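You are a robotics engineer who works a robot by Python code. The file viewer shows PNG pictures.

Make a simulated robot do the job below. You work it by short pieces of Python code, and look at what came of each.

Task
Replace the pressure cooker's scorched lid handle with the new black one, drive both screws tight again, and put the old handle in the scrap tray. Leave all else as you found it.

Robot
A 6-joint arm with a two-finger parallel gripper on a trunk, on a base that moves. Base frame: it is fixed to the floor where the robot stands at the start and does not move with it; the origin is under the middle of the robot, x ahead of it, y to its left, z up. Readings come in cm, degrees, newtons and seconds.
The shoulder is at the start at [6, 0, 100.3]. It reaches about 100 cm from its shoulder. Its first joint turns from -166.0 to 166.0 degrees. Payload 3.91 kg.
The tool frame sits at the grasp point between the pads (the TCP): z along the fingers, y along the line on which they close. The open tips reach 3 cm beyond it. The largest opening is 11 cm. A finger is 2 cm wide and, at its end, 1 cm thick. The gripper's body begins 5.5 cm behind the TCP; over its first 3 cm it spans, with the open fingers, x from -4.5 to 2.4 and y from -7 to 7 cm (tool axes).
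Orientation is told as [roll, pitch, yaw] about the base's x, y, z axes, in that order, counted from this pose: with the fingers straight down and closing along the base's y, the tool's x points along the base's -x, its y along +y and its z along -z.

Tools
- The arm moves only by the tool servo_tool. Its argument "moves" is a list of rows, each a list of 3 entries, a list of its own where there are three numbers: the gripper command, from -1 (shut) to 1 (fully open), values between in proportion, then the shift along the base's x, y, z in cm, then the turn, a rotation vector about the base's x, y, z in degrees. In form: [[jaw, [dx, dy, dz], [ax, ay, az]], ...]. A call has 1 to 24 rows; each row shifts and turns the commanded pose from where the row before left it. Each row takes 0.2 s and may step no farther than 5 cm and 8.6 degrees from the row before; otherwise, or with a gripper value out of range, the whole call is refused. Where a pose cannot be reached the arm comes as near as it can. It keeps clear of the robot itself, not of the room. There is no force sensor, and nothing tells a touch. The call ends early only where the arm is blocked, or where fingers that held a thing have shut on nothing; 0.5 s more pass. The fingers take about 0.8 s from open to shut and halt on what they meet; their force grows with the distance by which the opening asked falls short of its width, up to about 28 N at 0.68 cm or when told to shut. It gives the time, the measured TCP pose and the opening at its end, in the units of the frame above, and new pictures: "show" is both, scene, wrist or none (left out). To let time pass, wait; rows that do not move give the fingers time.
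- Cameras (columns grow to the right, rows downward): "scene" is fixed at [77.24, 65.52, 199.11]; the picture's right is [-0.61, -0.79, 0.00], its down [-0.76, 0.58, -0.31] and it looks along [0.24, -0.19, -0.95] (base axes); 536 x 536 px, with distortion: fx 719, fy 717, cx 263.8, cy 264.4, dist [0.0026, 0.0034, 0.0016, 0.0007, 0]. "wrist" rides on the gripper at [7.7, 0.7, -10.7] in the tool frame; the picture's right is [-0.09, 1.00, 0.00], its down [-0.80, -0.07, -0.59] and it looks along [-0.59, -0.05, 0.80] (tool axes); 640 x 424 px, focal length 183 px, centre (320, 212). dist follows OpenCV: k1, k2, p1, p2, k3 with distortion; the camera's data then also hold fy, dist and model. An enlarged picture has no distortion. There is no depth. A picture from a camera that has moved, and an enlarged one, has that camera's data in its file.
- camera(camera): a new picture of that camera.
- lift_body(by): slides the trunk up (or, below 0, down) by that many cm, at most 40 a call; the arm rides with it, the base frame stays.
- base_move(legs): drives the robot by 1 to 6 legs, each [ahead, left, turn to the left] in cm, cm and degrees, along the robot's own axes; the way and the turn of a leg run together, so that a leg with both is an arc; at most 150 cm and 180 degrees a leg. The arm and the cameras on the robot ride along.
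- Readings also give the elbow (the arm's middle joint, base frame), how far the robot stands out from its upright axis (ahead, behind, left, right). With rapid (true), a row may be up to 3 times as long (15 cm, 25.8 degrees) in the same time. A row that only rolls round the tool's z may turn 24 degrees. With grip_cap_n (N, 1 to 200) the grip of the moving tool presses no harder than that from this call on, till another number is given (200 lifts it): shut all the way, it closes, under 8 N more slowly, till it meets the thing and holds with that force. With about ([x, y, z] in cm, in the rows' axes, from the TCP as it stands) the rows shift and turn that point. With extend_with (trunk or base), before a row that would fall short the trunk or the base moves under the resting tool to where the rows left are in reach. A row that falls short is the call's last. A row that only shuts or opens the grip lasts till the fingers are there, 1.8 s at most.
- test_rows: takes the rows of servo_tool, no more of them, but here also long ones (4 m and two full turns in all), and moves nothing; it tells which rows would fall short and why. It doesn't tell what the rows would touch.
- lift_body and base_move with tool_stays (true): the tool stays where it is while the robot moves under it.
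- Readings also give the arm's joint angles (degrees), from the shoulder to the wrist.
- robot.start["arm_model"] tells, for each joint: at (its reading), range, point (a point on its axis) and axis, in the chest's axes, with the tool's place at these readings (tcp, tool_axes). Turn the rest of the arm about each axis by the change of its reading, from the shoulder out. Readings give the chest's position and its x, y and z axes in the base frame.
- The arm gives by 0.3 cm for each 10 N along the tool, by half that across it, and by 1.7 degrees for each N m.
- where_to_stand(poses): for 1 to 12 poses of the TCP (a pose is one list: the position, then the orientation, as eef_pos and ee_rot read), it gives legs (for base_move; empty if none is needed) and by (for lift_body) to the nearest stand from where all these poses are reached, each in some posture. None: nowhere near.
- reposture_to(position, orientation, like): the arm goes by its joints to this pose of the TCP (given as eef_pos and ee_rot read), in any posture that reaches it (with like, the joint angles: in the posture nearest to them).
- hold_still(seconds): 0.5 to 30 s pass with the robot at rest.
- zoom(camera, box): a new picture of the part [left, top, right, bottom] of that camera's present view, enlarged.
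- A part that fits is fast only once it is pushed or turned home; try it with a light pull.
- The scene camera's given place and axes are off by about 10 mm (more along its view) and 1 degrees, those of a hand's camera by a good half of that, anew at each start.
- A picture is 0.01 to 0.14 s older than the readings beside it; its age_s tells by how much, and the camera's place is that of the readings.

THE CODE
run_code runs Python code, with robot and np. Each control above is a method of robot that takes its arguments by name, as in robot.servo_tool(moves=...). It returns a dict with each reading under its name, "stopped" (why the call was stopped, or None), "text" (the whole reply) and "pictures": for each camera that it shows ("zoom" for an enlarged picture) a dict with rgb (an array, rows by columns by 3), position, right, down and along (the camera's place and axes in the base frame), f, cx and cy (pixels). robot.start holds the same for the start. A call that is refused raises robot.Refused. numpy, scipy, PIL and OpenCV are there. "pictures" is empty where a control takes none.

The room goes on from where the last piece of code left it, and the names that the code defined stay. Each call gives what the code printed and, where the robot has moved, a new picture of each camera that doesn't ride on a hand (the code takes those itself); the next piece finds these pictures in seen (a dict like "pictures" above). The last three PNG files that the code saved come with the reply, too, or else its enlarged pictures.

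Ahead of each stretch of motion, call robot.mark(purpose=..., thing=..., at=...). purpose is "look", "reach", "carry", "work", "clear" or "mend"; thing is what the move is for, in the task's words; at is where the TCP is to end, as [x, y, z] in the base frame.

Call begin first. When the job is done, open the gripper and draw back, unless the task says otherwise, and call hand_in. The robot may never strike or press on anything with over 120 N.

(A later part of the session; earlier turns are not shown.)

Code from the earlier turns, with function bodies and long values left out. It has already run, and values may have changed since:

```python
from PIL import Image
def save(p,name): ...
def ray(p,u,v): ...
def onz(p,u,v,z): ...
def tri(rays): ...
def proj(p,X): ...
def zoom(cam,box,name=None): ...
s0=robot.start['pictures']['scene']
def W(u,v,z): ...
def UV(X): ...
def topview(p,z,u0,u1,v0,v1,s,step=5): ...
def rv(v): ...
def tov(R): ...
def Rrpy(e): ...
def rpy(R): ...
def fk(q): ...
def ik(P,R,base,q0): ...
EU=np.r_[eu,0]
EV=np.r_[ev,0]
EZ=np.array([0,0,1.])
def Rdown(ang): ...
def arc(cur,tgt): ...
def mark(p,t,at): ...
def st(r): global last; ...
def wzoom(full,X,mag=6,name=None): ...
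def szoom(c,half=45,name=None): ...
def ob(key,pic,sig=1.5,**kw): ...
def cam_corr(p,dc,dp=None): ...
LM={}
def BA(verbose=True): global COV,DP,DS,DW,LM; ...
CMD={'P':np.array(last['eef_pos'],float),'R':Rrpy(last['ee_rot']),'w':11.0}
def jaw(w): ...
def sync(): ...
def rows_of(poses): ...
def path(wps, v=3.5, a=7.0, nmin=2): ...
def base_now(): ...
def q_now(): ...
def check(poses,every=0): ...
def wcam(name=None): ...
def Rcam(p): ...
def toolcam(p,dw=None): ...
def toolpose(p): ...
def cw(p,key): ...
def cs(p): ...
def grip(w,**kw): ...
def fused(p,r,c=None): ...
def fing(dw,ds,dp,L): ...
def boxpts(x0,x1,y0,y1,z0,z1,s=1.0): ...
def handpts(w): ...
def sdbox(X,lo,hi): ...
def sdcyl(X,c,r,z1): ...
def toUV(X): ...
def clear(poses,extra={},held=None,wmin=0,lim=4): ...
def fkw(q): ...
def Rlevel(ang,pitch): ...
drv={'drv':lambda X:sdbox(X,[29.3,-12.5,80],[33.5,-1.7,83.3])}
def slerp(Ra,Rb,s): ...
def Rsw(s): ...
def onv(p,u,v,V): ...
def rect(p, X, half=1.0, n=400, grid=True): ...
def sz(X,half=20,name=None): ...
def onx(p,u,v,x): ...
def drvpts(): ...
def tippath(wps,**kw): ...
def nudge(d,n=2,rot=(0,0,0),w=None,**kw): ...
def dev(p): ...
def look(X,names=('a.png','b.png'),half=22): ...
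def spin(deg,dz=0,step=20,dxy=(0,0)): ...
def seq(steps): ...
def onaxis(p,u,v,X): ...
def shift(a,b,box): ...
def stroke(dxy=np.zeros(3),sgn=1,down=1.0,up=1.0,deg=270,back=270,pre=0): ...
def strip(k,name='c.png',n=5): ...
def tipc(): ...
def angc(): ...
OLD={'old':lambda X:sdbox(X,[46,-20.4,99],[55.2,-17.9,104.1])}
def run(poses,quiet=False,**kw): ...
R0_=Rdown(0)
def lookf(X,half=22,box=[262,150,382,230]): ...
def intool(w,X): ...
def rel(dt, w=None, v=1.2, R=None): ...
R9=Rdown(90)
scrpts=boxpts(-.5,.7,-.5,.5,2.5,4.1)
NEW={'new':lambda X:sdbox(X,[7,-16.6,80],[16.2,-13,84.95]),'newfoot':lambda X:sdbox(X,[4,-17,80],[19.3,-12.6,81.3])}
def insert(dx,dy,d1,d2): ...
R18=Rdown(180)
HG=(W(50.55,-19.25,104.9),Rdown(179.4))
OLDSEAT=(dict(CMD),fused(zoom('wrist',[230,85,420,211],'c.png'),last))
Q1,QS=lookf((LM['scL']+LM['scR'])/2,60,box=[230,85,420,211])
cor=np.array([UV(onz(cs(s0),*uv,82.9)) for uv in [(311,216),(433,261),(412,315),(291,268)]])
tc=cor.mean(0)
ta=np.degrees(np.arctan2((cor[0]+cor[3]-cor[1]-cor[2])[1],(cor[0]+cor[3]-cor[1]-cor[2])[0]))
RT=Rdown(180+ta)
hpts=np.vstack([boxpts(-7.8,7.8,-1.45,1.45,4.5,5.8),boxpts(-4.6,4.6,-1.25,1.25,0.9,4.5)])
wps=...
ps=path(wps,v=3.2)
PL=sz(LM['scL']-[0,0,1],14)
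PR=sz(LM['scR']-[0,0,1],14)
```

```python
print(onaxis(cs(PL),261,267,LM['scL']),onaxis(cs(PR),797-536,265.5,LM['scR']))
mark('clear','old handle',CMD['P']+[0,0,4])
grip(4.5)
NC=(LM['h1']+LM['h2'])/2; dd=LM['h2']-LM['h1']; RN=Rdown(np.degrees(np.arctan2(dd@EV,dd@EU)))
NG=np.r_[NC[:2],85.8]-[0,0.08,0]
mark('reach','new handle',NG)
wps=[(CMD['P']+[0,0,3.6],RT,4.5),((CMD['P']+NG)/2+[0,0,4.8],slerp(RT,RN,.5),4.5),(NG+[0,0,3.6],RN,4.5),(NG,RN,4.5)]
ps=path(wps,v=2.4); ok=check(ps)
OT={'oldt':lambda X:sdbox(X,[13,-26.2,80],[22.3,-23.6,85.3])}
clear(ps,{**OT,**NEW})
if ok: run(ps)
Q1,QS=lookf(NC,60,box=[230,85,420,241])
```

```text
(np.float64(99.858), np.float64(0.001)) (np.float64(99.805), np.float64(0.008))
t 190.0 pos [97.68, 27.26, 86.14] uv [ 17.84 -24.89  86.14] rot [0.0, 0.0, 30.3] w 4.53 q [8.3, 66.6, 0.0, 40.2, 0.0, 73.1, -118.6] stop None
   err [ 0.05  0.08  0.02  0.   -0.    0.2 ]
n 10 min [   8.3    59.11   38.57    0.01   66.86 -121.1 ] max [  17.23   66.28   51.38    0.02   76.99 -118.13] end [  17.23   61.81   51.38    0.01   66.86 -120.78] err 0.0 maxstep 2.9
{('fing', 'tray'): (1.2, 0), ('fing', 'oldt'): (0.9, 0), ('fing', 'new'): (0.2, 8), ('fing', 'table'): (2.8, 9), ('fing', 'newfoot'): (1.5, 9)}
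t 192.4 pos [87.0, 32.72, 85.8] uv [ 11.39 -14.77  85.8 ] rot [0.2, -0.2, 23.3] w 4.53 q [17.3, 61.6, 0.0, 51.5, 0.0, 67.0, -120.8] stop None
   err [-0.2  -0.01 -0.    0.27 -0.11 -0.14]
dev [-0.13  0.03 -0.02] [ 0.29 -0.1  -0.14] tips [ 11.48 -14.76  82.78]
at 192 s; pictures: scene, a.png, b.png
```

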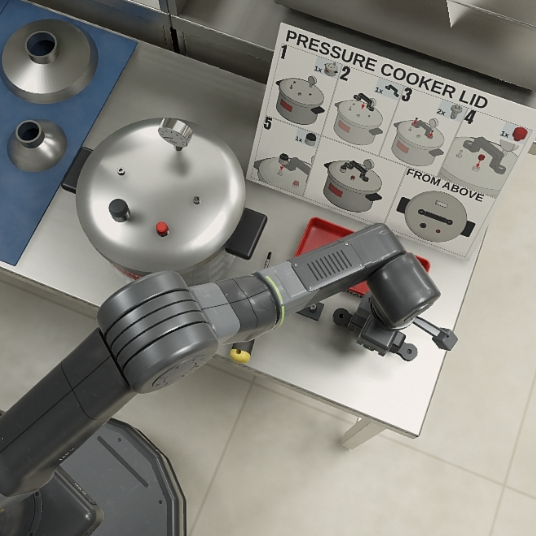

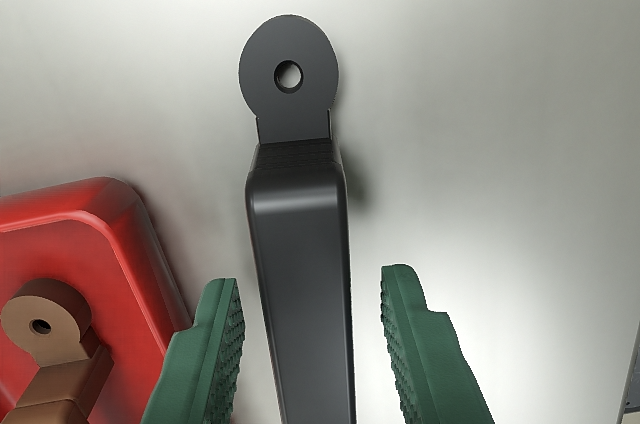

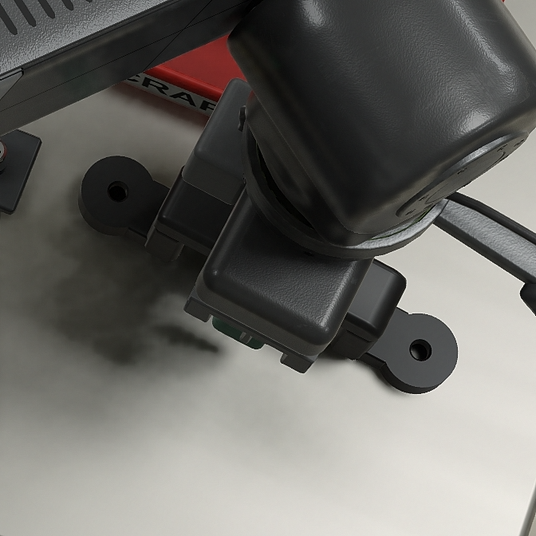

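```python
grip(0)
NH=fused(zoom('wrist',[230,85,420,211],'c.png'),last)
PC=(LM['scL']+LM['scR'])/2; dd=LM['scR']-LM['scL']; RP=Rdown(np.degrees(np.arctan2(dd@EV,dd@EU))); print(UV(PC),np.degrees(np.arctan2(dd@EV,dd@EU)))
tgt=np.r_[PC[:2],106.7]-[0,0.12,0]
mark('carry','new handle',np.r_[PC[:2],104.85])
wps=[(NG+[0,0,5],RN,0),(W(17,-16,102),slerp(RN,RP,.4),0),(W(32,-18.7,109),RP,0),(W(48.5,-19.3,109),RP,0),(tgt,RP,0)]
ps=path(wps,v=3.4); ok=check(ps); clear(ps,{**drv},held=hpts,wmin=2.5)
if ok: run(ps)
Q1,QS=lookf(PC,60,box=[230,85,420,211])
```

```text
t 193.1 pos [87.02, 32.67, 85.81] uv [ 11.38 -14.83  85.81] rot [0.0, -0.1, 23.3] w 2.52 q [17.3, 61.6, 0.0, 51.5, -0.1, 66.9, -120.7] stop None
   err [-0.18 -0.06  0.01  0.04 -0.09 -0.14]
[ 50.56 -19.23 100.69] 179.6587657602579
n 18 min [ -19.98   32.21   48.68    0.01   68.08 -121.  ] max [ 17.19  60.91  68.75   0.04  85.97 -90.19] end [-19.98  32.67  68.75   0.04  78.62 -90.19] err 0.0 maxstep 3.6
{('fing', 'tray'): (2.8, 0), ('held', 'table'): (1.2, 0), ('held', 'tray'): (2.6, 0), ('held', 'black'): (3.5, 17), ('fing', 'gauge'): (2.8, 17), ('held', 'pot'): (2.4, 17), ('fing', 'black'): (3.4, 17)}
t 197.8 pos [123.09, 48.63, 106.84] uv [ 50.57 -19.31 106.84] rot [0.2, 0.4, 30.1] w 2.52 q [-20.0, 32.5, 0.0, 68.7, -0.3, 78.8, -90.1] stop None
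   err [ 0.05  0.06  0.14 -0.02  0.44  0.04]
dev [ 0.03 -0.02  0.12] [-0.01  0.39  0.05] tips [ 50.49 -19.35 103.82]
at 198 s; pictures: scene, c.png, a.png, b.png
```

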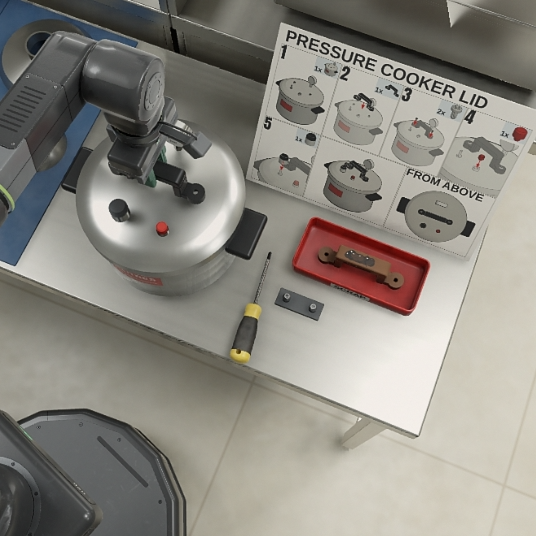

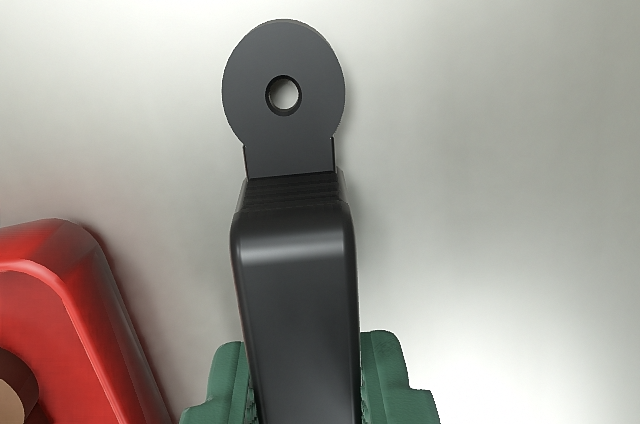

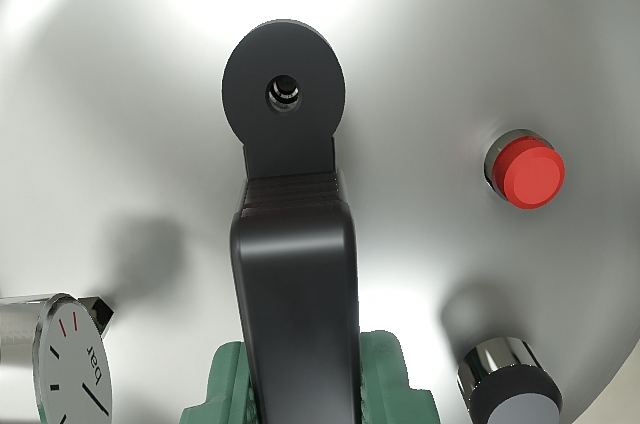

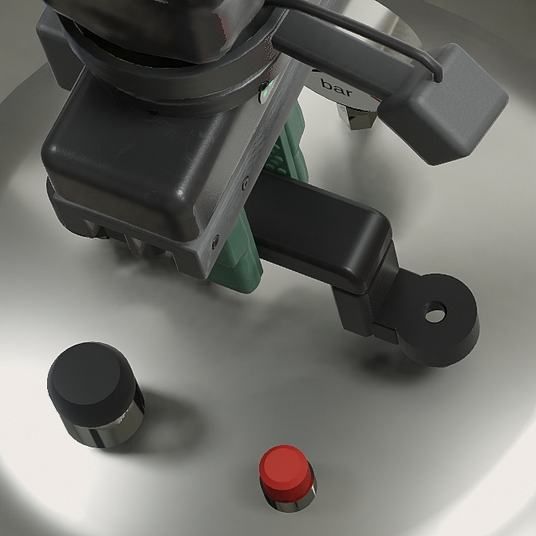

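```python
Z=fused(zoom('wrist',[296,101,332,125],'a.png'),last)
P,R=toolpose(Q1)
hole=onz(toolcam(Q1),283.5,95.5,4.55); Hw=P+R@hole; print('hole tool',hole,'world',UV(Hw),'target',UV(LM['scR']))
print('scene hole',UV(onz(cs(QS),435,312,Hw[2])))
c=cam_corr(Q1,DW); print('red',UV(onz(c,533,181,LM['red'][2])),UV(LM['red']))
c0=cam_corr(OLDSEAT[1],DW); print('old red',UV(onz(c0,552,195,LM['red'][2])),'old hole',UV(onz(c0,281,92.5,100.3)),onz(toolcam(Q1),281,92.5,4.55))
print('pred post',proj(cam_corr(Z,DW),np.r_[LM['scR'][:2],99.83]),'below hole',proj(cam_corr(Z,DW),np.r_[Hw[:2],99.83]))
print('other hole',UV(P+R@[hole[0]-12.57,-hole[1],4.55]),UV(LM['scL']))
```

```text
hole tool [ 6.24 -0.04  4.55] world [ 44.24 -19.36 102.31] target [ 44.27 -19.2  100.67]
scene hole [ 44.24 -19.21 102.31]
red [ 47.05 -13.03 100.92] [ 46.99 -12.84 100.92]
old red [ 47.06 -13.03 100.92] old hole [ 44.34 -19.2  100.3 ] [ 6.31 -0.09  4.55]
pred post [361.24 152.26] below hole [330.92 148.27]
other hole [ 56.81 -19.34 102.24] [ 56.84 -19.27 100.7 ]
at 198 s; pictures: a.png
```

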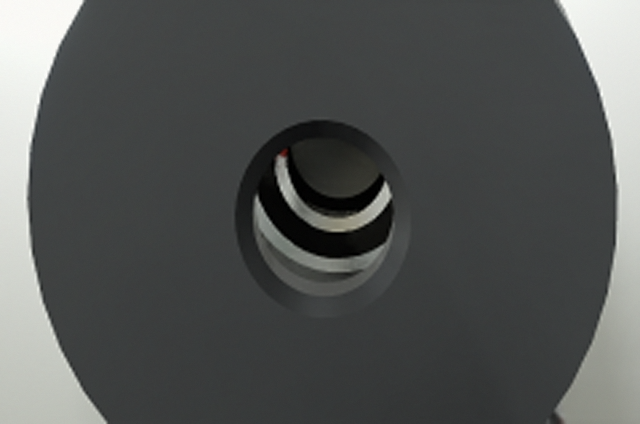

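```python
run(path([(CMD['P']+0.04*EU+0.03*EV-2.0*EZ,CMD['R'],0)],v=0.5))
Q1,QS=lookf(PC,60,box=[230,85,420,211]); Z=zoom('wrist',[296,101,332,125],'c.png')
```

```text
t 199.3 pos [123.12, 48.56, 104.82] uv [ 50.56 -19.39 104.82] rot [0.1, 0.1, 30.2] w 2.52 q [-19.9, 33.4, 0.0, 70.6, -0.1, 76.0, -90.3] stop None
   err [ 0.06 -0.06  0.12  0.04  0.13  0.14]
dev [ 0.03 -0.08  0.08] [0.07 0.13 0.08] tips [ 50.52 -19.38 101.78]
at 199 s; pictures: scene, a.png, b.png, c.png
```

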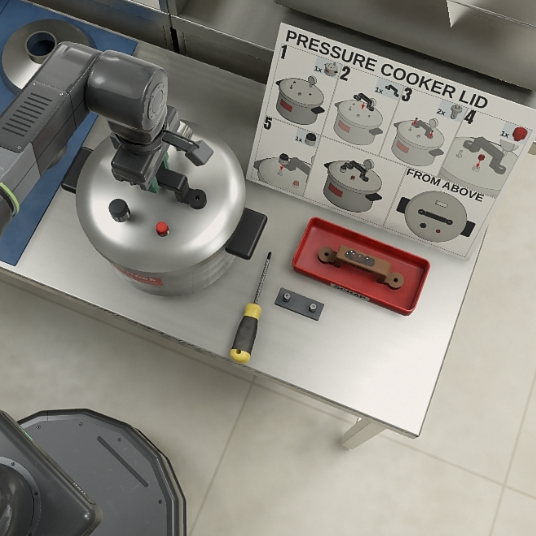

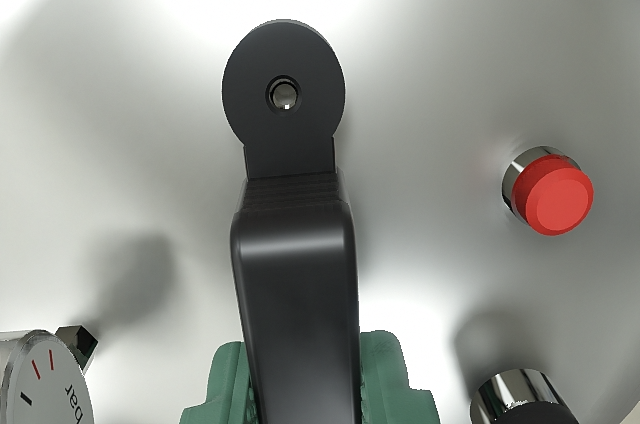

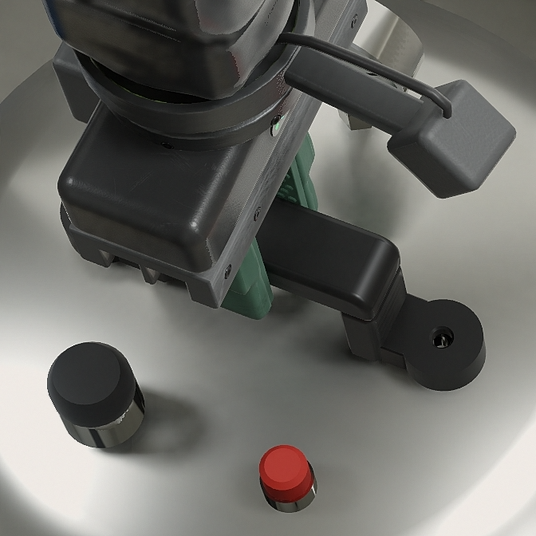

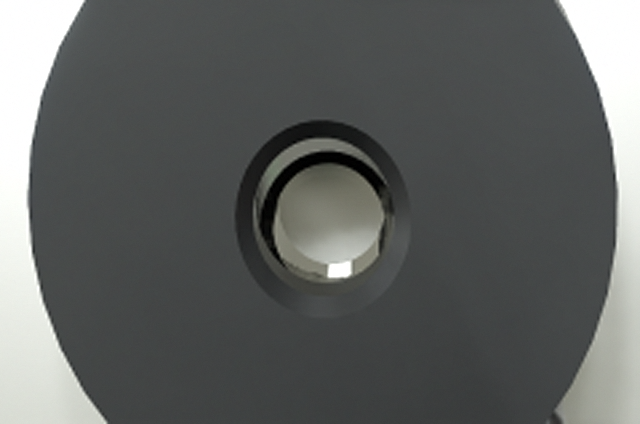

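```python
mark('work','new handle',CMD['P']-[0,0,0.15])
run([(CMD['P']+0.05*EU+0.02*EV-0.15*EZ,CMD['R'],0)])
mark('clear','new handle',CMD['P']+[0,0,4])
grip(4.4); Z=zoom('wrist',[296,101,332,125],'c.png')
tgt=np.r_[LM['sL'][:2],86.4]-[0,0.12,0]
mark('reach','screw',np.r_[LM['sL'][:2],84.5])
wps=[(W(49.8,-19.3,108.8),R18,4.4),(W(40,-18,109.3),R18,3.2),(W(29,-15.6,102),R18,2.6),(W(27.6,-15.2,92),R18,2.6),(tgt,R18,2.6)]
ps=path(wps,v=3.4); ok=check(ps); clear(ps,{**OLD,**drv})
if ok: run(ps)
Q1,QS=lookf(PC,60)
```

```text
t 199.6 pos [123.14, 48.57, 104.82] uv [ 50.58 -19.39 104.82] rot [0.2, 0.0, 30.2] w 2.52 q [-19.9, 33.5, 0.0, 70.6, 0.0, 76.0, -90.3] stop None
   err [ 0.05 -0.09  0.27  0.18  0.1   0.14]
t 200.4 pos [123.11, 48.62, 104.48] uv [ 50.58 -19.33 104.48] rot [0.2, 0.0, 30.2] w 4.41 q [-20.0, 33.6, 0.0, 70.8, 0.0, 75.8, -90.2] stop None
   err [ 0.02 -0.04 -0.07  0.18  0.1   0.14]
n 15 min [ -19.8    31.84   63.62    0.02   55.72 -115.1 ] max [  4.59  50.98  73.34   0.03  82.97 -90.46] end [   4.59   50.98   73.34    0.02   55.72 -115.1 ] err 0.0 maxstep 4.3
{('fing', 'gauge'): (1.9, 0), ('fing', 'black'): (2.4, 0), ('fing', 'red'): (3.9, 0), ('fing', 'old'): (0.8, 0), ('body', 'side'): (2.3, 14), ('fing', 'tray'): (2.3, 14), ('fing', 'drv'): (0.9, 14), ('fing', 'table'): (3.4, 14)}
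t 204.5 pos [101.02, 40.57, 86.49] uv [ 27.45 -15.1   86.49] rot [0.2, -0.1, 30.2] w 2.61 q [4.6, 50.7, 0.0, 73.5, 0.0, 56.0, -114.8] stop None
   err [-0.11  0.07  0.09  0.23  0.01 -0.2 ]
dev [-0.06  0.13  0.04] [ 0.24  0.01 -0.23] tips [ 27.53 -15.06  83.44]
at 205 s; pictures: scene, c.png, a.png, b.png
```

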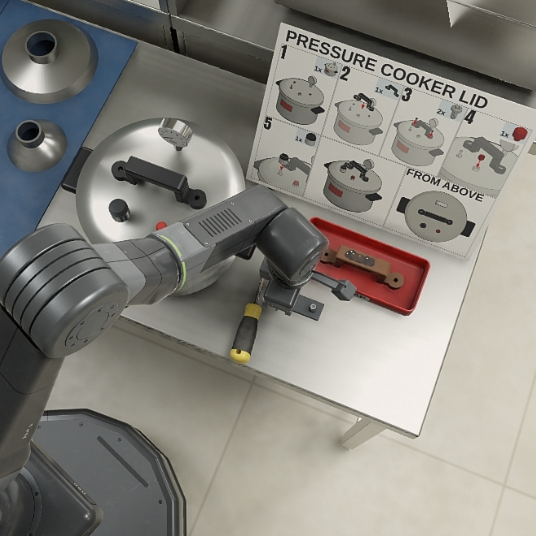

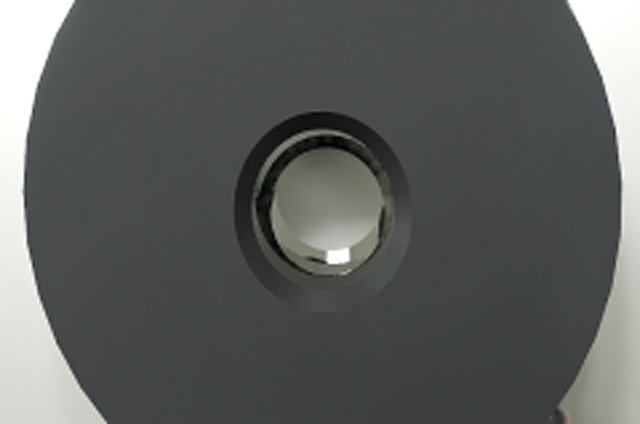

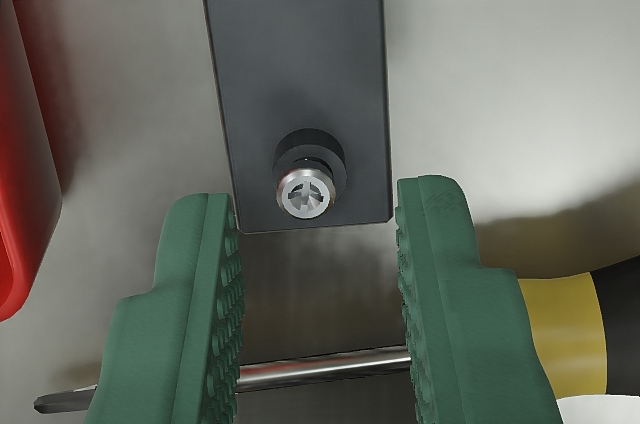

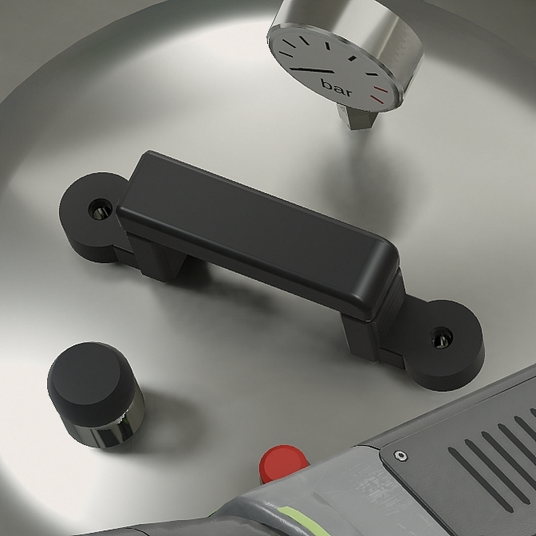

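```python
print(UV(onz(cs(QS),99.5,209.5,100.3)),UV(onz(cs(QS),442,338.5,100.28)))
c=cam_corr(Q1,DW)
S=onz(c,310,179,81.22); X=onz(c,305.5,197,82.03); t=intool(Q1,X); print(UV(S),UV(X),t,intool(Q1,S))
run(rel([t[0],(t[1]+intool(Q1,S)[1])/2,t[2]-2.5]))
Q1,QS=lookf(LM['scR']); save(Q1,'b.png')
grip(0,grip_cap_n=14)
Q2=zoom('wrist',[262,150,382,230],'a.png')
```

```text
[ 56.8  -19.24 100.3 ] [ 44.16 -19.2  100.28]
[ 27.63 -15.19  81.22] [ 27.55 -15.27  82.03] [-0.02 -0.22  4.41] [-0.09 -0.14  5.22]
t 205.6 pos [101.37, 40.45, 84.6] uv [ 27.7  -15.38  84.6 ] rot [0.2, -0.1, 30.2] w 2.61 q [4.3, 52.5, 0.0, 73.6, 0.0, 54.0, -114.5] stop None
   err [ 0.13  0.09  0.11  0.23  0.01 -0.2 ]
dev [0.09 0.07 0.17] [ 0.21  0.04 -0.26] tips [ 27.65 -15.36  81.66]
t 206.8 pos [101.36, 40.44, 84.61] uv [ 27.68 -15.38  84.61] rot [0.2, 0.1, 30.1] w 0.99 q [4.2, 52.5, 0.0, 73.7, -0.2, 53.9, -114.3] stop None
   err [ 0.12  0.08  0.12  0.13  0.18 -0.3 ]
at 207 s; pictures: scene, b.png, a.png
```

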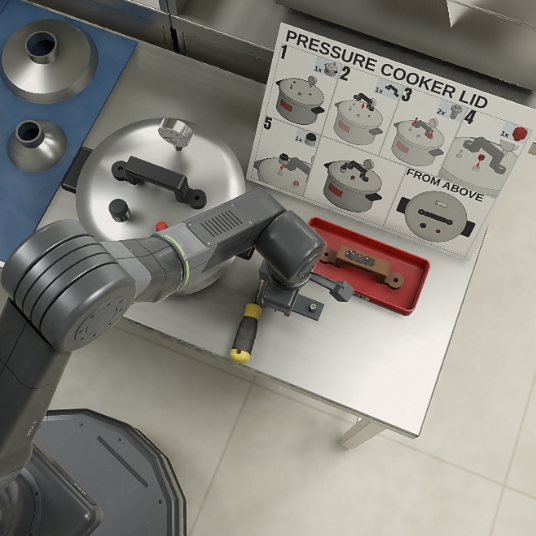

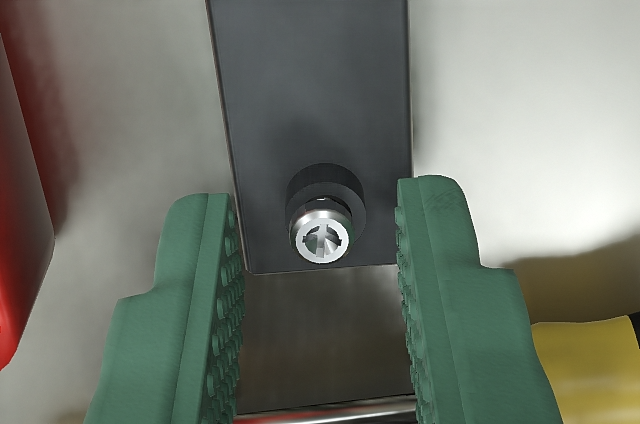

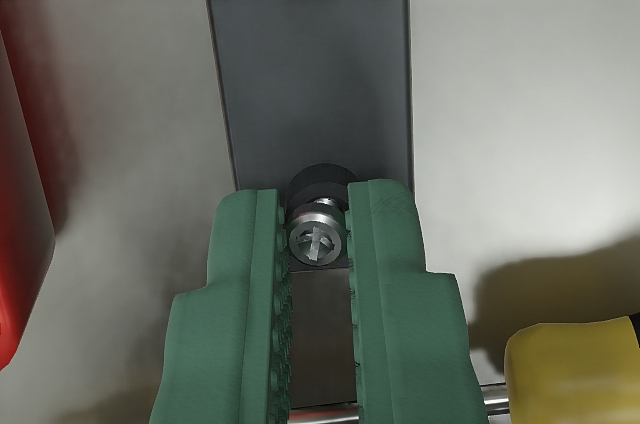

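```python
mark('carry','right screw',np.r_[LM['scR'][:2],103.6])
P,R=CMD['P'],CMD['R']
run([(P+R@d,R,0) for d in np.array([[0,0.16,0],[0,0.24,-0.1],[0,0.24,-0.5],[0,0.24,-1.1],[0,0.24,-1.8]])])
Q1,QS=lookf(LM['scR']); Z=zoom('wrist',[298,178,340,206],'b.png')
```

```text
t 208.1 pos [101.27, 40.63, 86.25] uv [ 27.7  -15.17  86.25] rot [0.2, 0.2, 30.1] w 0.99 q [4.3, 50.7, 0.0, 73.8, -0.3, 55.5, -114.4] stop None
   err [ 0.15  0.06 -0.04  0.08  0.27 -0.3 ]
dev [0.16 0.11 0.01] [ 0.08  0.2  -0.26] tips [ 27.73 -15.12  83.3 ]
at 208 s; pictures: scene, a.png, b.png
```

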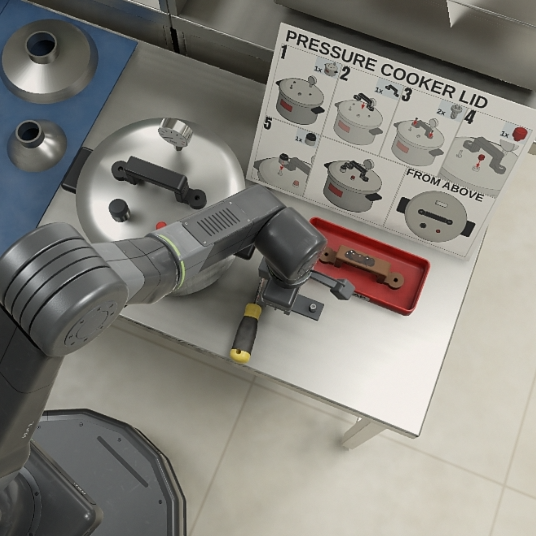

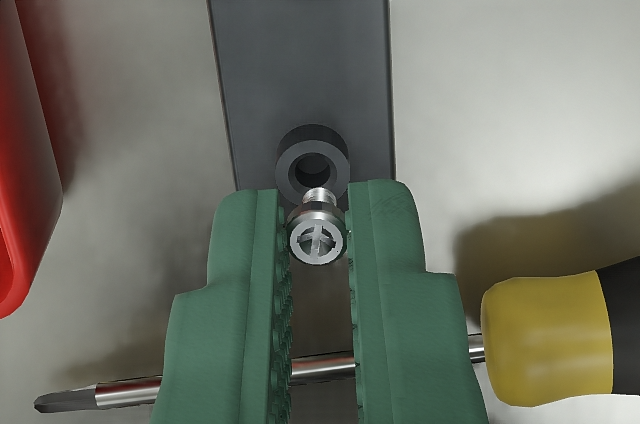

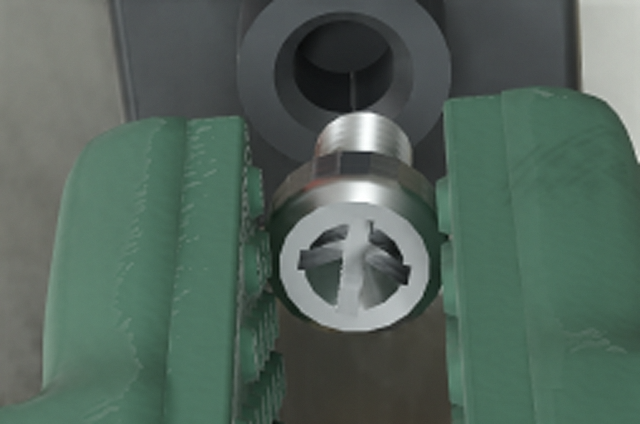

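```python
tp=onz(toolcam(Q1),319.5,187,4.08); SCR=tp-[0.23,0,0]; print(SCR,onz(toolcam(Q1),316.5,243,2.56))
HR=W(44.22,-19.2,100.3)
tgt=HR+[0,0,0.75]-R18@SCR-[0.05,0.1,0]
wps=[(W(27.7,-15.2,92),R18,0),(W(29.5,-15.8,102.5),R18,0),(W(39.5,-18.5,107.2),R18,0),(tgt+[0,0,1.2],R18,0),(tgt,R18,0)]
ps=path(wps,v=3.0); ok=check(ps); clear(ps,{**OLD,**drv},held=scrpts,wmin=1)
if ok: run(ps)
Q1,QS=lookf(LM['scR'])
```

```text
[0.11 0.06 4.08] [ 0.12 -0.02  2.56]
n 13 min [ -13.38   34.19   64.59    0.02   56.73 -114.88] max [  4.35  49.94  73.36   0.03  80.59 -97.14] end [-13.38  34.78  68.02   0.03  77.23 -97.14] err 0.0 maxstep 4.1
{('fing', 'tray'): (3.4, 0), ('fing', 'drv'): (1.7, 0), ('body', 'side'): (2.3, 0), ('held', 'table'): (3.3, 0), ('held', 'drv'): (2.5, 0), ('fing', 'old'): (0.5, 12), ('held', 'old'): (1.3, 12), ('held', 'pot'): (2.5, 12), ('fing', 'pot'): (3.6, 12)}
t 211.8 pos [117.67, 45.45, 105.3] uv [ 44.28 -19.31 105.3 ] rot [0.2, 0.2, 30.1] w 0.99 q [-13.3, 34.7, 0.0, 67.9, -0.2, 77.5, -96.9] stop None
   err [ 0.04  0.04  0.17  0.08  0.27 -0.3 ]
dev [0.06 0.08 0.15] [ 0.12  0.27 -0.33] tips [ 44.31 -19.28 102.28]
at 212 s; pictures: scene, a.png, b.png
```

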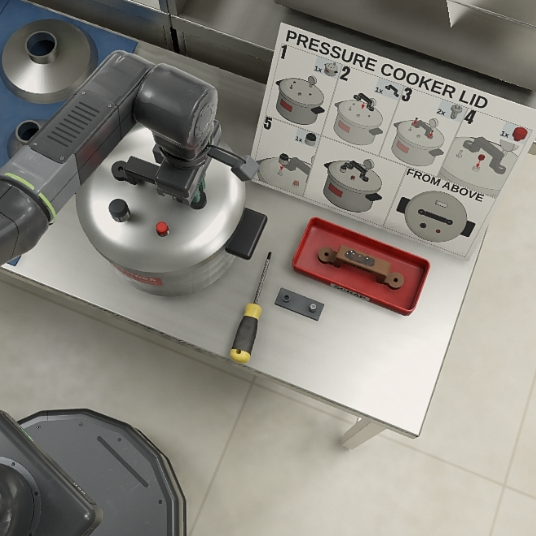

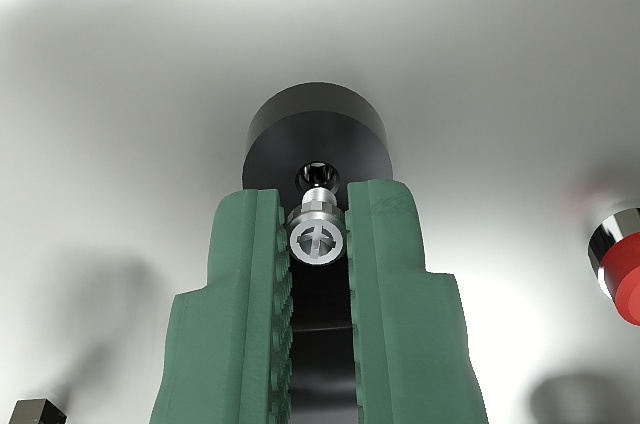

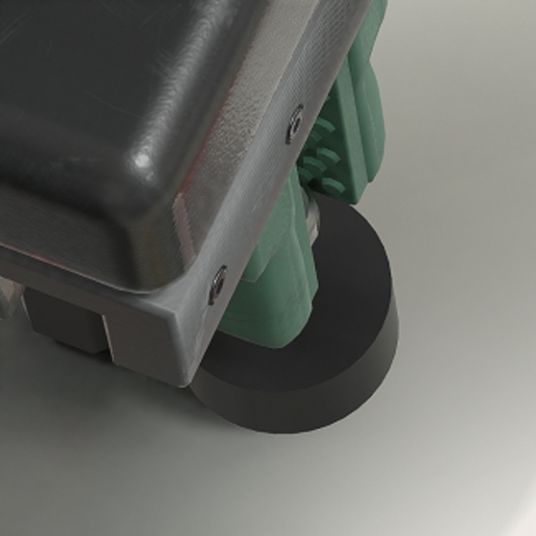

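```python
A=onz(cam_corr(Q1,DW),317.5,179,100.28); t=intool(Q1,A); print(UV(A),t,t-SCR)
d=t-SCR
insert(d[0],d[1]+0.03,d[2],0.65)
Q1,QS=lookf(LM['scR']); Z=zoom('wrist',[298,178,340,206],'b.png')
```

```text
[ 44.29 -19.26 100.28] [0.01 0.01 5.  ] [-0.09 -0.05  0.92]
t 213.3 pos [117.7, 45.52, 103.76] uv [ 44.35 -19.27 103.76] rot [0.3, 0.1, 30.1] w 0.99 q [-13.4, 35.4, 0.0, 69.2, -0.1, 75.5, -96.8] stop None
   err [-0.02  0.08  0.2   0.21  0.24 -0.3 ]
dev [0.03 0.01 0.17] [ 0.19  0.22 -0.28] tips [ 44.35 -19.34 100.73]
at 213 s; pictures: scene, a.png, b.png
```

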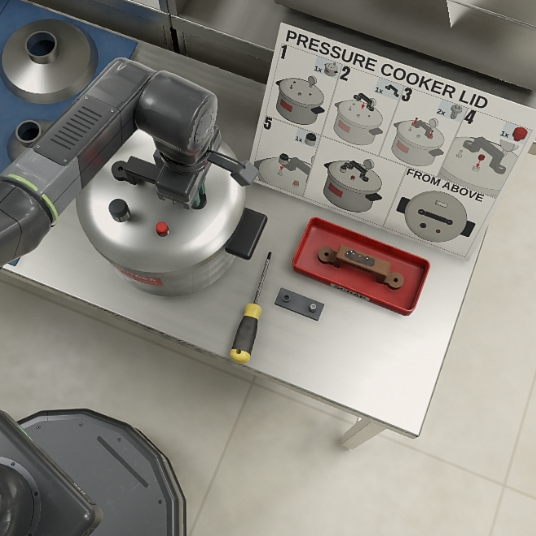

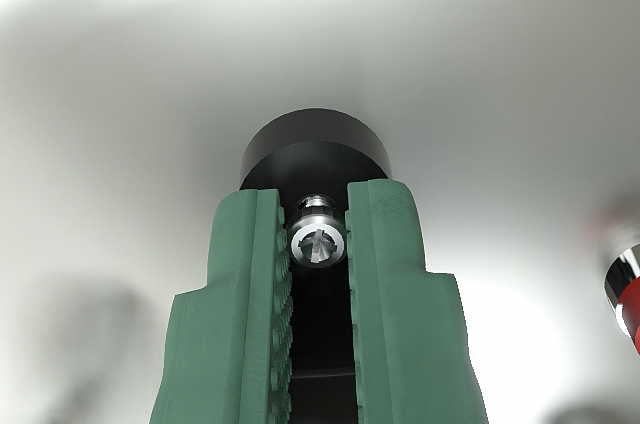

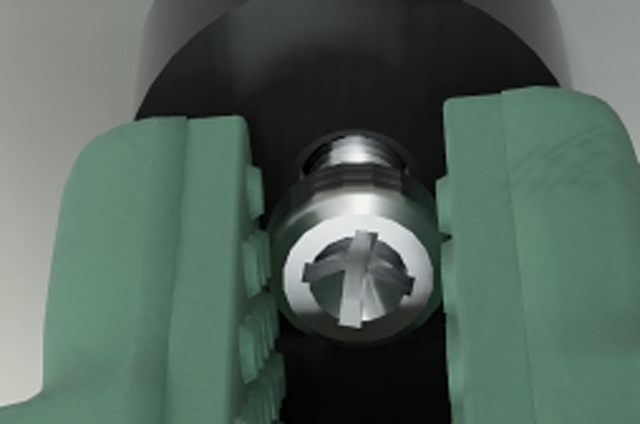

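```python
mark('clear','right screw',CMD['P']+[0,0,4])
grip(2.6); Z=zoom('wrist',[298,178,340,206],'c.png')
tgt=np.r_[LM['sR'][:2],86.2]-[0,0.05,0]
mark('reach','screw',np.r_[LM['sR'][:2],84.5])
wps=[(CMD['P']+[0,0,2.2],R18,2.6),(W(37,-18,107.3),Rdown(165),2.6),(W(25,-15.4,101),Rdown(120),2.6),(W(22.8,-15.15,90),Rdown(92),2.6),(tgt,R9,2.6)]
ps=path(wps,v=3.4,a=7.5); ok=check(ps); clear(ps,{**OLD,**drv,**OT})
if ok: run(ps)
Q1,QS=lookf(LM['scR'],14); QS2=sz(LM['sR']+[0,0,1],18)
Image.fromarray(np.hstack([QS['rgb'],QS2['rgb']])).save('b.png')
```

```text
t 214.2 pos [117.6, 45.5, 103.63] uv [ 44.25 -19.24 103.63] rot [0.3, 0.1, 30.1] w 2.6 q [-13.3, 35.5, 0.0, 69.3, -0.1, 75.5, -96.9] stop None
   err [-0.12  0.06  0.07  0.21  0.24 -0.3 ]
n 16 min [-13.31  34.33  62.26   0.02  58.41 -97.21] max [  8.7   53.74  68.2    0.03  81.01 -29.22] end [  8.7   53.74  67.9    0.02  58.41 -29.22] err 0.0 maxstep 7.0
{('fing', 'pot'): (3.5, 0), ('fing', 'gauge'): (3.8, 0), ('fing', 'red'): (3.7, 0), ('fing', 'old'): (0.4, 0), ('fing', 'tray'): (3.7, 15), ('fing', 'table'): (3.2, 15), ('fing', 'drv'): (4.0, 15)}
t 218.5 pos [97.26, 38.32, 86.17] uv [ 23.07 -15.14  86.17] rot [0.0, 0.1, -59.4] w 2.6 q [8.5, 53.3, 0.0, 68.3, -0.1, 58.4, -29.0] stop None
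   err [ 0.27  0.17 -0.03  0.09  0.05  0.2 ]
dev [ 0.13  0.2  -0.02] [0.16 0.13 0.13] tips [ 22.97 -15.03  83.18]
at 218 s; pictures: scene, c.png, a.png, b.png
```

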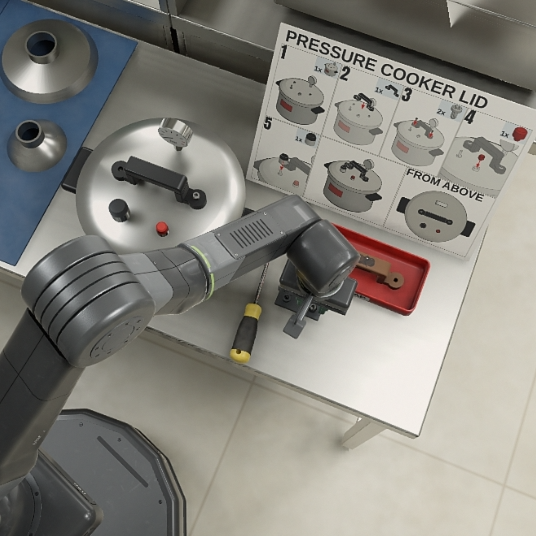

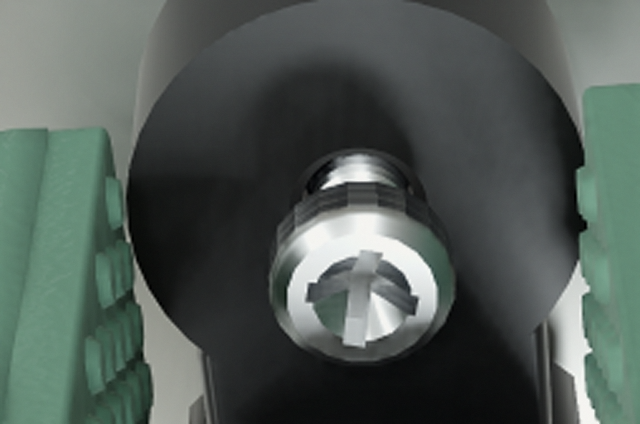

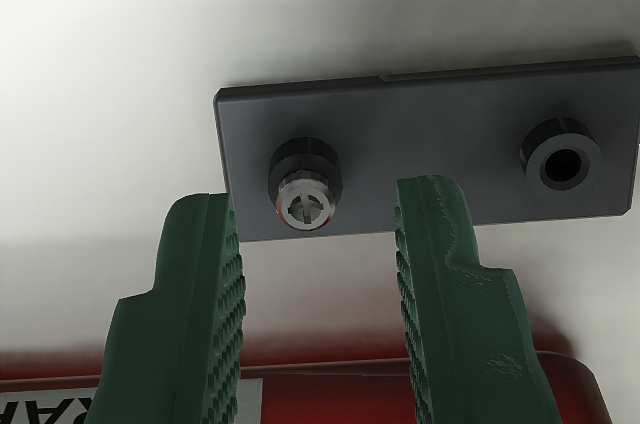

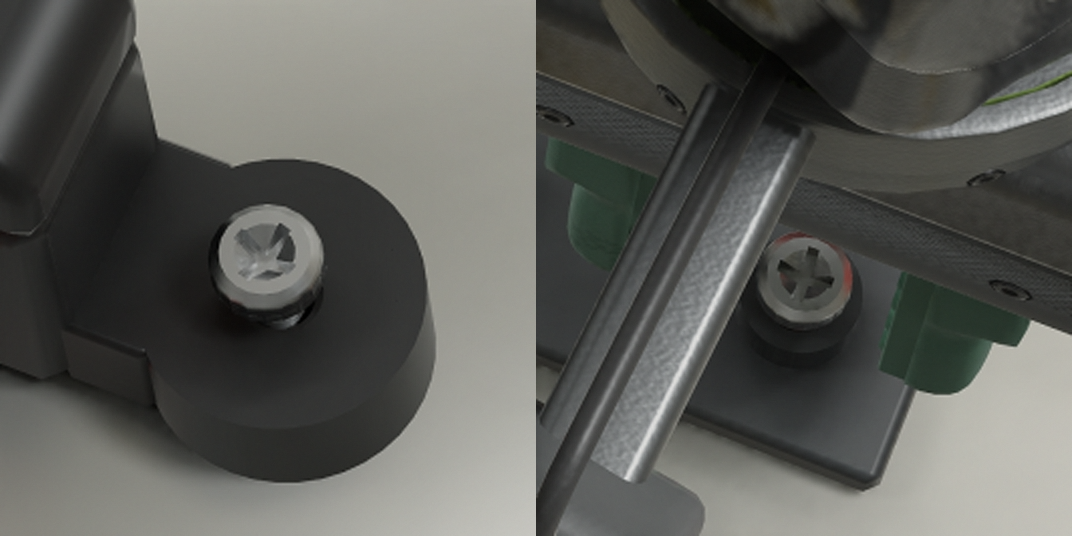

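```python
c=cam_corr(Q1,DW)
S=onz(c,305.5,189,81.22); X=onz(c,305.5,210,82.03); t=intool(Q1,X); print(UV(S),UV(X),t,intool(Q1,S))
run(rel([t[0],t[1],t[2]-2.45]))
Q1,QS=lookf(LM['sR']+[0,0,1],18)
```

```text
[ 22.74 -15.17  81.22] [ 22.74 -15.16  82.03] [-0.14 -0.23  4.15] [-0.15 -0.23  4.96]
t 219.5 pos [96.87, 37.96, 84.58] uv [ 22.55 -15.25  84.58] rot [0.0, 0.1, -59.4] w 2.6 q [8.7, 55.2, 0.0, 68.0, -0.1, 56.9, -29.2] stop None
   err [0.   0.05 0.08 0.09 0.05 0.2 ]
dev [ 0.02  0.1  -0.01] [0.06 0.12 0.15] tips [ 22.59 -15.21  81.49]
at 220 s; pictures: scene, a.png, b.png
```

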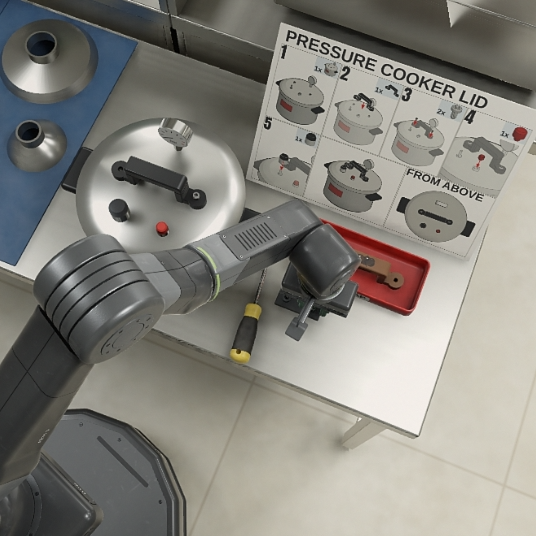

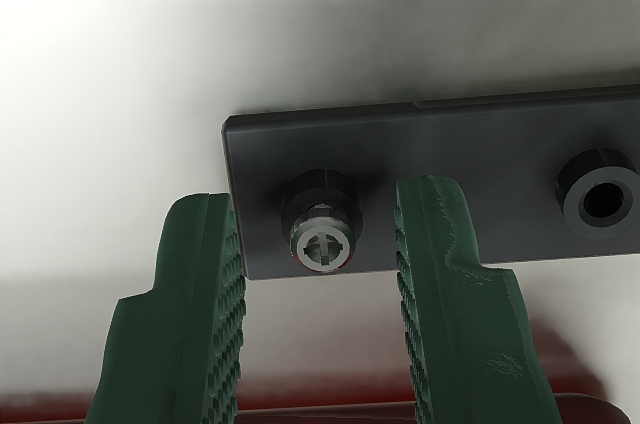

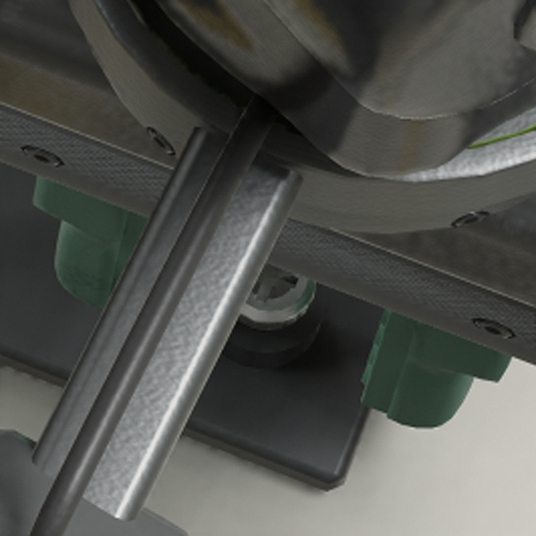

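```python
P,R=CMD['P']+CMD['R']@[0,0.11,0],CMD['R']
run([(P,R,2.6),(P,R,0)],grip_cap_n=14)
Q2=zoom('wrist',[298,178,340,206],'c.png')
HL=W(56.82,-19.27,100.3)
mark('carry','left screw',np.r_[HL[:2],103.65])
tgt=HL+[0,0,0.8+4.03]-[0.03,0.1,0]+0.1*EU
P=CMD['P']
wps=[(P+[0,0,1.5],R9,0),(W(23,-15,92),Rdown(85),0),(W(27.5,-13.5,103.5),Rdown(60),0),(W(44,-14,110.3),Rdown(22),0),(W(56.6,-18.3,109.8),R0_,0),(tgt,R0_,0)]
ps=[(P+[0,0,0.35],R9,0),(P+[0,0,0.9],R9,0)]
CMD['P']=P+[0,0,0.9]; ps+=path(wps[1:],v=3.4,a=7.5); CMD['P']=P
ok=check(ps); clear(ps,{**OLD,**drv,**OT},held=scrpts,wmin=1)
if ok and 0.8<last['gripper_width']<1.2: run(ps)
Q1,QS=lookf(LM['scL'])
```

```text
t 220.8 pos [96.91, 38.01, 84.63] uv [ 22.61 -15.23  84.63] rot [0.1, 0.2, -59.4] w 1.03 q [8.6, 55.1, 0.0, 67.9, -0.1, 57.2, -29.2] stop None
   err [-0.05  0.04  0.13  0.23  0.02  0.2 ]
n 20 min [-26.98  26.07  66.25   0.02  57.08 -29.17] max [ 8.66 55.02 72.63  0.04 81.98 96.47] end [-26.84  32.74  71.34   0.04  75.95  96.33] err 0.0 maxstep 11.2
{('fing', 'table'): (1.9, 0), ('fing', 'tray'): (3.3, 0), ('held', 'table'): (0.8, 0), ('fing', 'old'): (0.3, 19), ('held', 'old'): (1.1, 19), ('held', 'black'): (3.8, 15), ('fing', 'black'): (3.2, 19), ('fing', 'pot'): (3.6, 19), ('held', 'pot'): (2.5, 19)}
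t 225.8 pos [128.5, 51.83, 105.25] uv [ 56.85 -19.29 105.25] rot [0.0, 0.0, -149.6] w 1.02 q [-26.7, 32.6, 0.0, 71.3, 0.0, 76.1, 96.2] stop None
   err [-0.02  0.05  0.12  0.   -0.   -0.  ]
dev [0.07 0.11 0.11] [-0.07  0.    0.02] tips [ 56.96 -19.29 102.24]
at 226 s; pictures: scene, c.png, a.png, b.png
```

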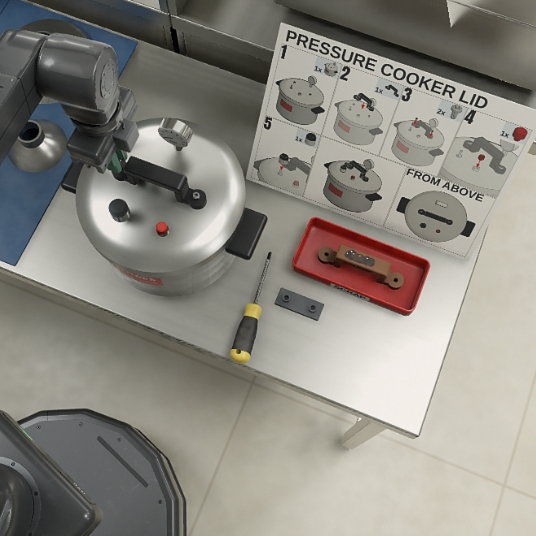

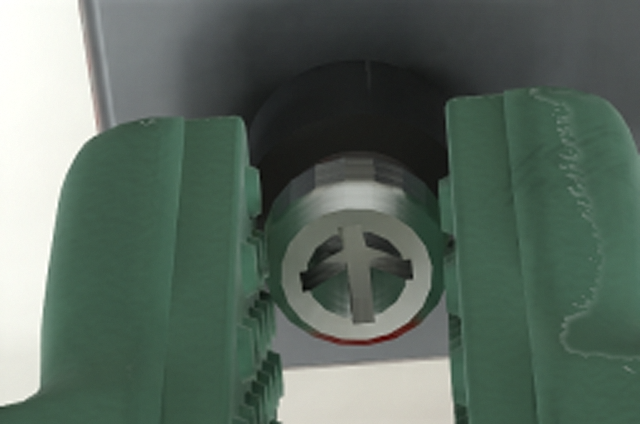

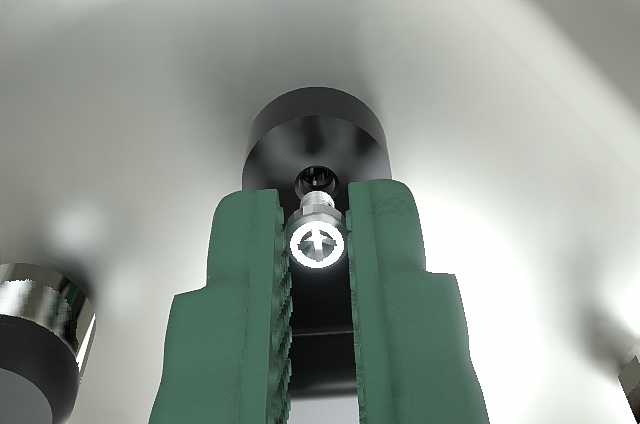

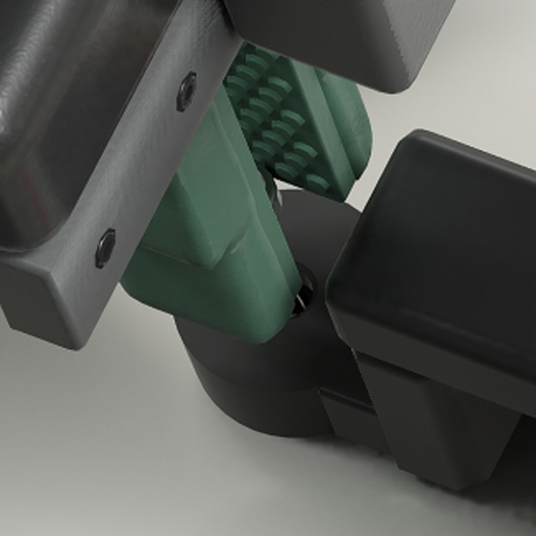

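```python
tp=onz(toolcam(Q1),318,191,4.05); SCR=tp-[0.23,0,0]; print(SCR,onz(toolcam(Q1),317,244.5,2.53))
A=onz(cam_corr(Q1,DW),316.5,184,100.3); t=intool(Q1,A); print(UV(A),t,t-SCR)
d=t-SCR
insert(d[0]+0.05,d[1],d[2],0.65)
Q1,QS=lookf(LM['scL']); Z=zoom('wrist',[298,178,340,206],'c.png')
```

```text
[0.05 0.03 4.05] [ 0.11 -0.02  2.53]
[ 56.9  -19.28 100.3 ] [-0.06 -0.01  4.94] [-0.1  -0.05  0.89]
t 227.1 pos [128.5, 51.79, 103.68] uv [ 56.83 -19.33 103.68] rot [0.1, -0.1, -149.6] w 1.03 q [-26.7, 33.3, 0.0, 72.7, -0.1, 73.8, 96.1] stop None
   err [ 0.05 -0.    0.09 -0.13  0.03 -0.  ]
dev [0.07 0.02 0.12] [-0.1   0.02  0.05] tips [ 56.86 -19.32 100.71]
at 227 s; pictures: scene, a.png, b.png, c.png
```

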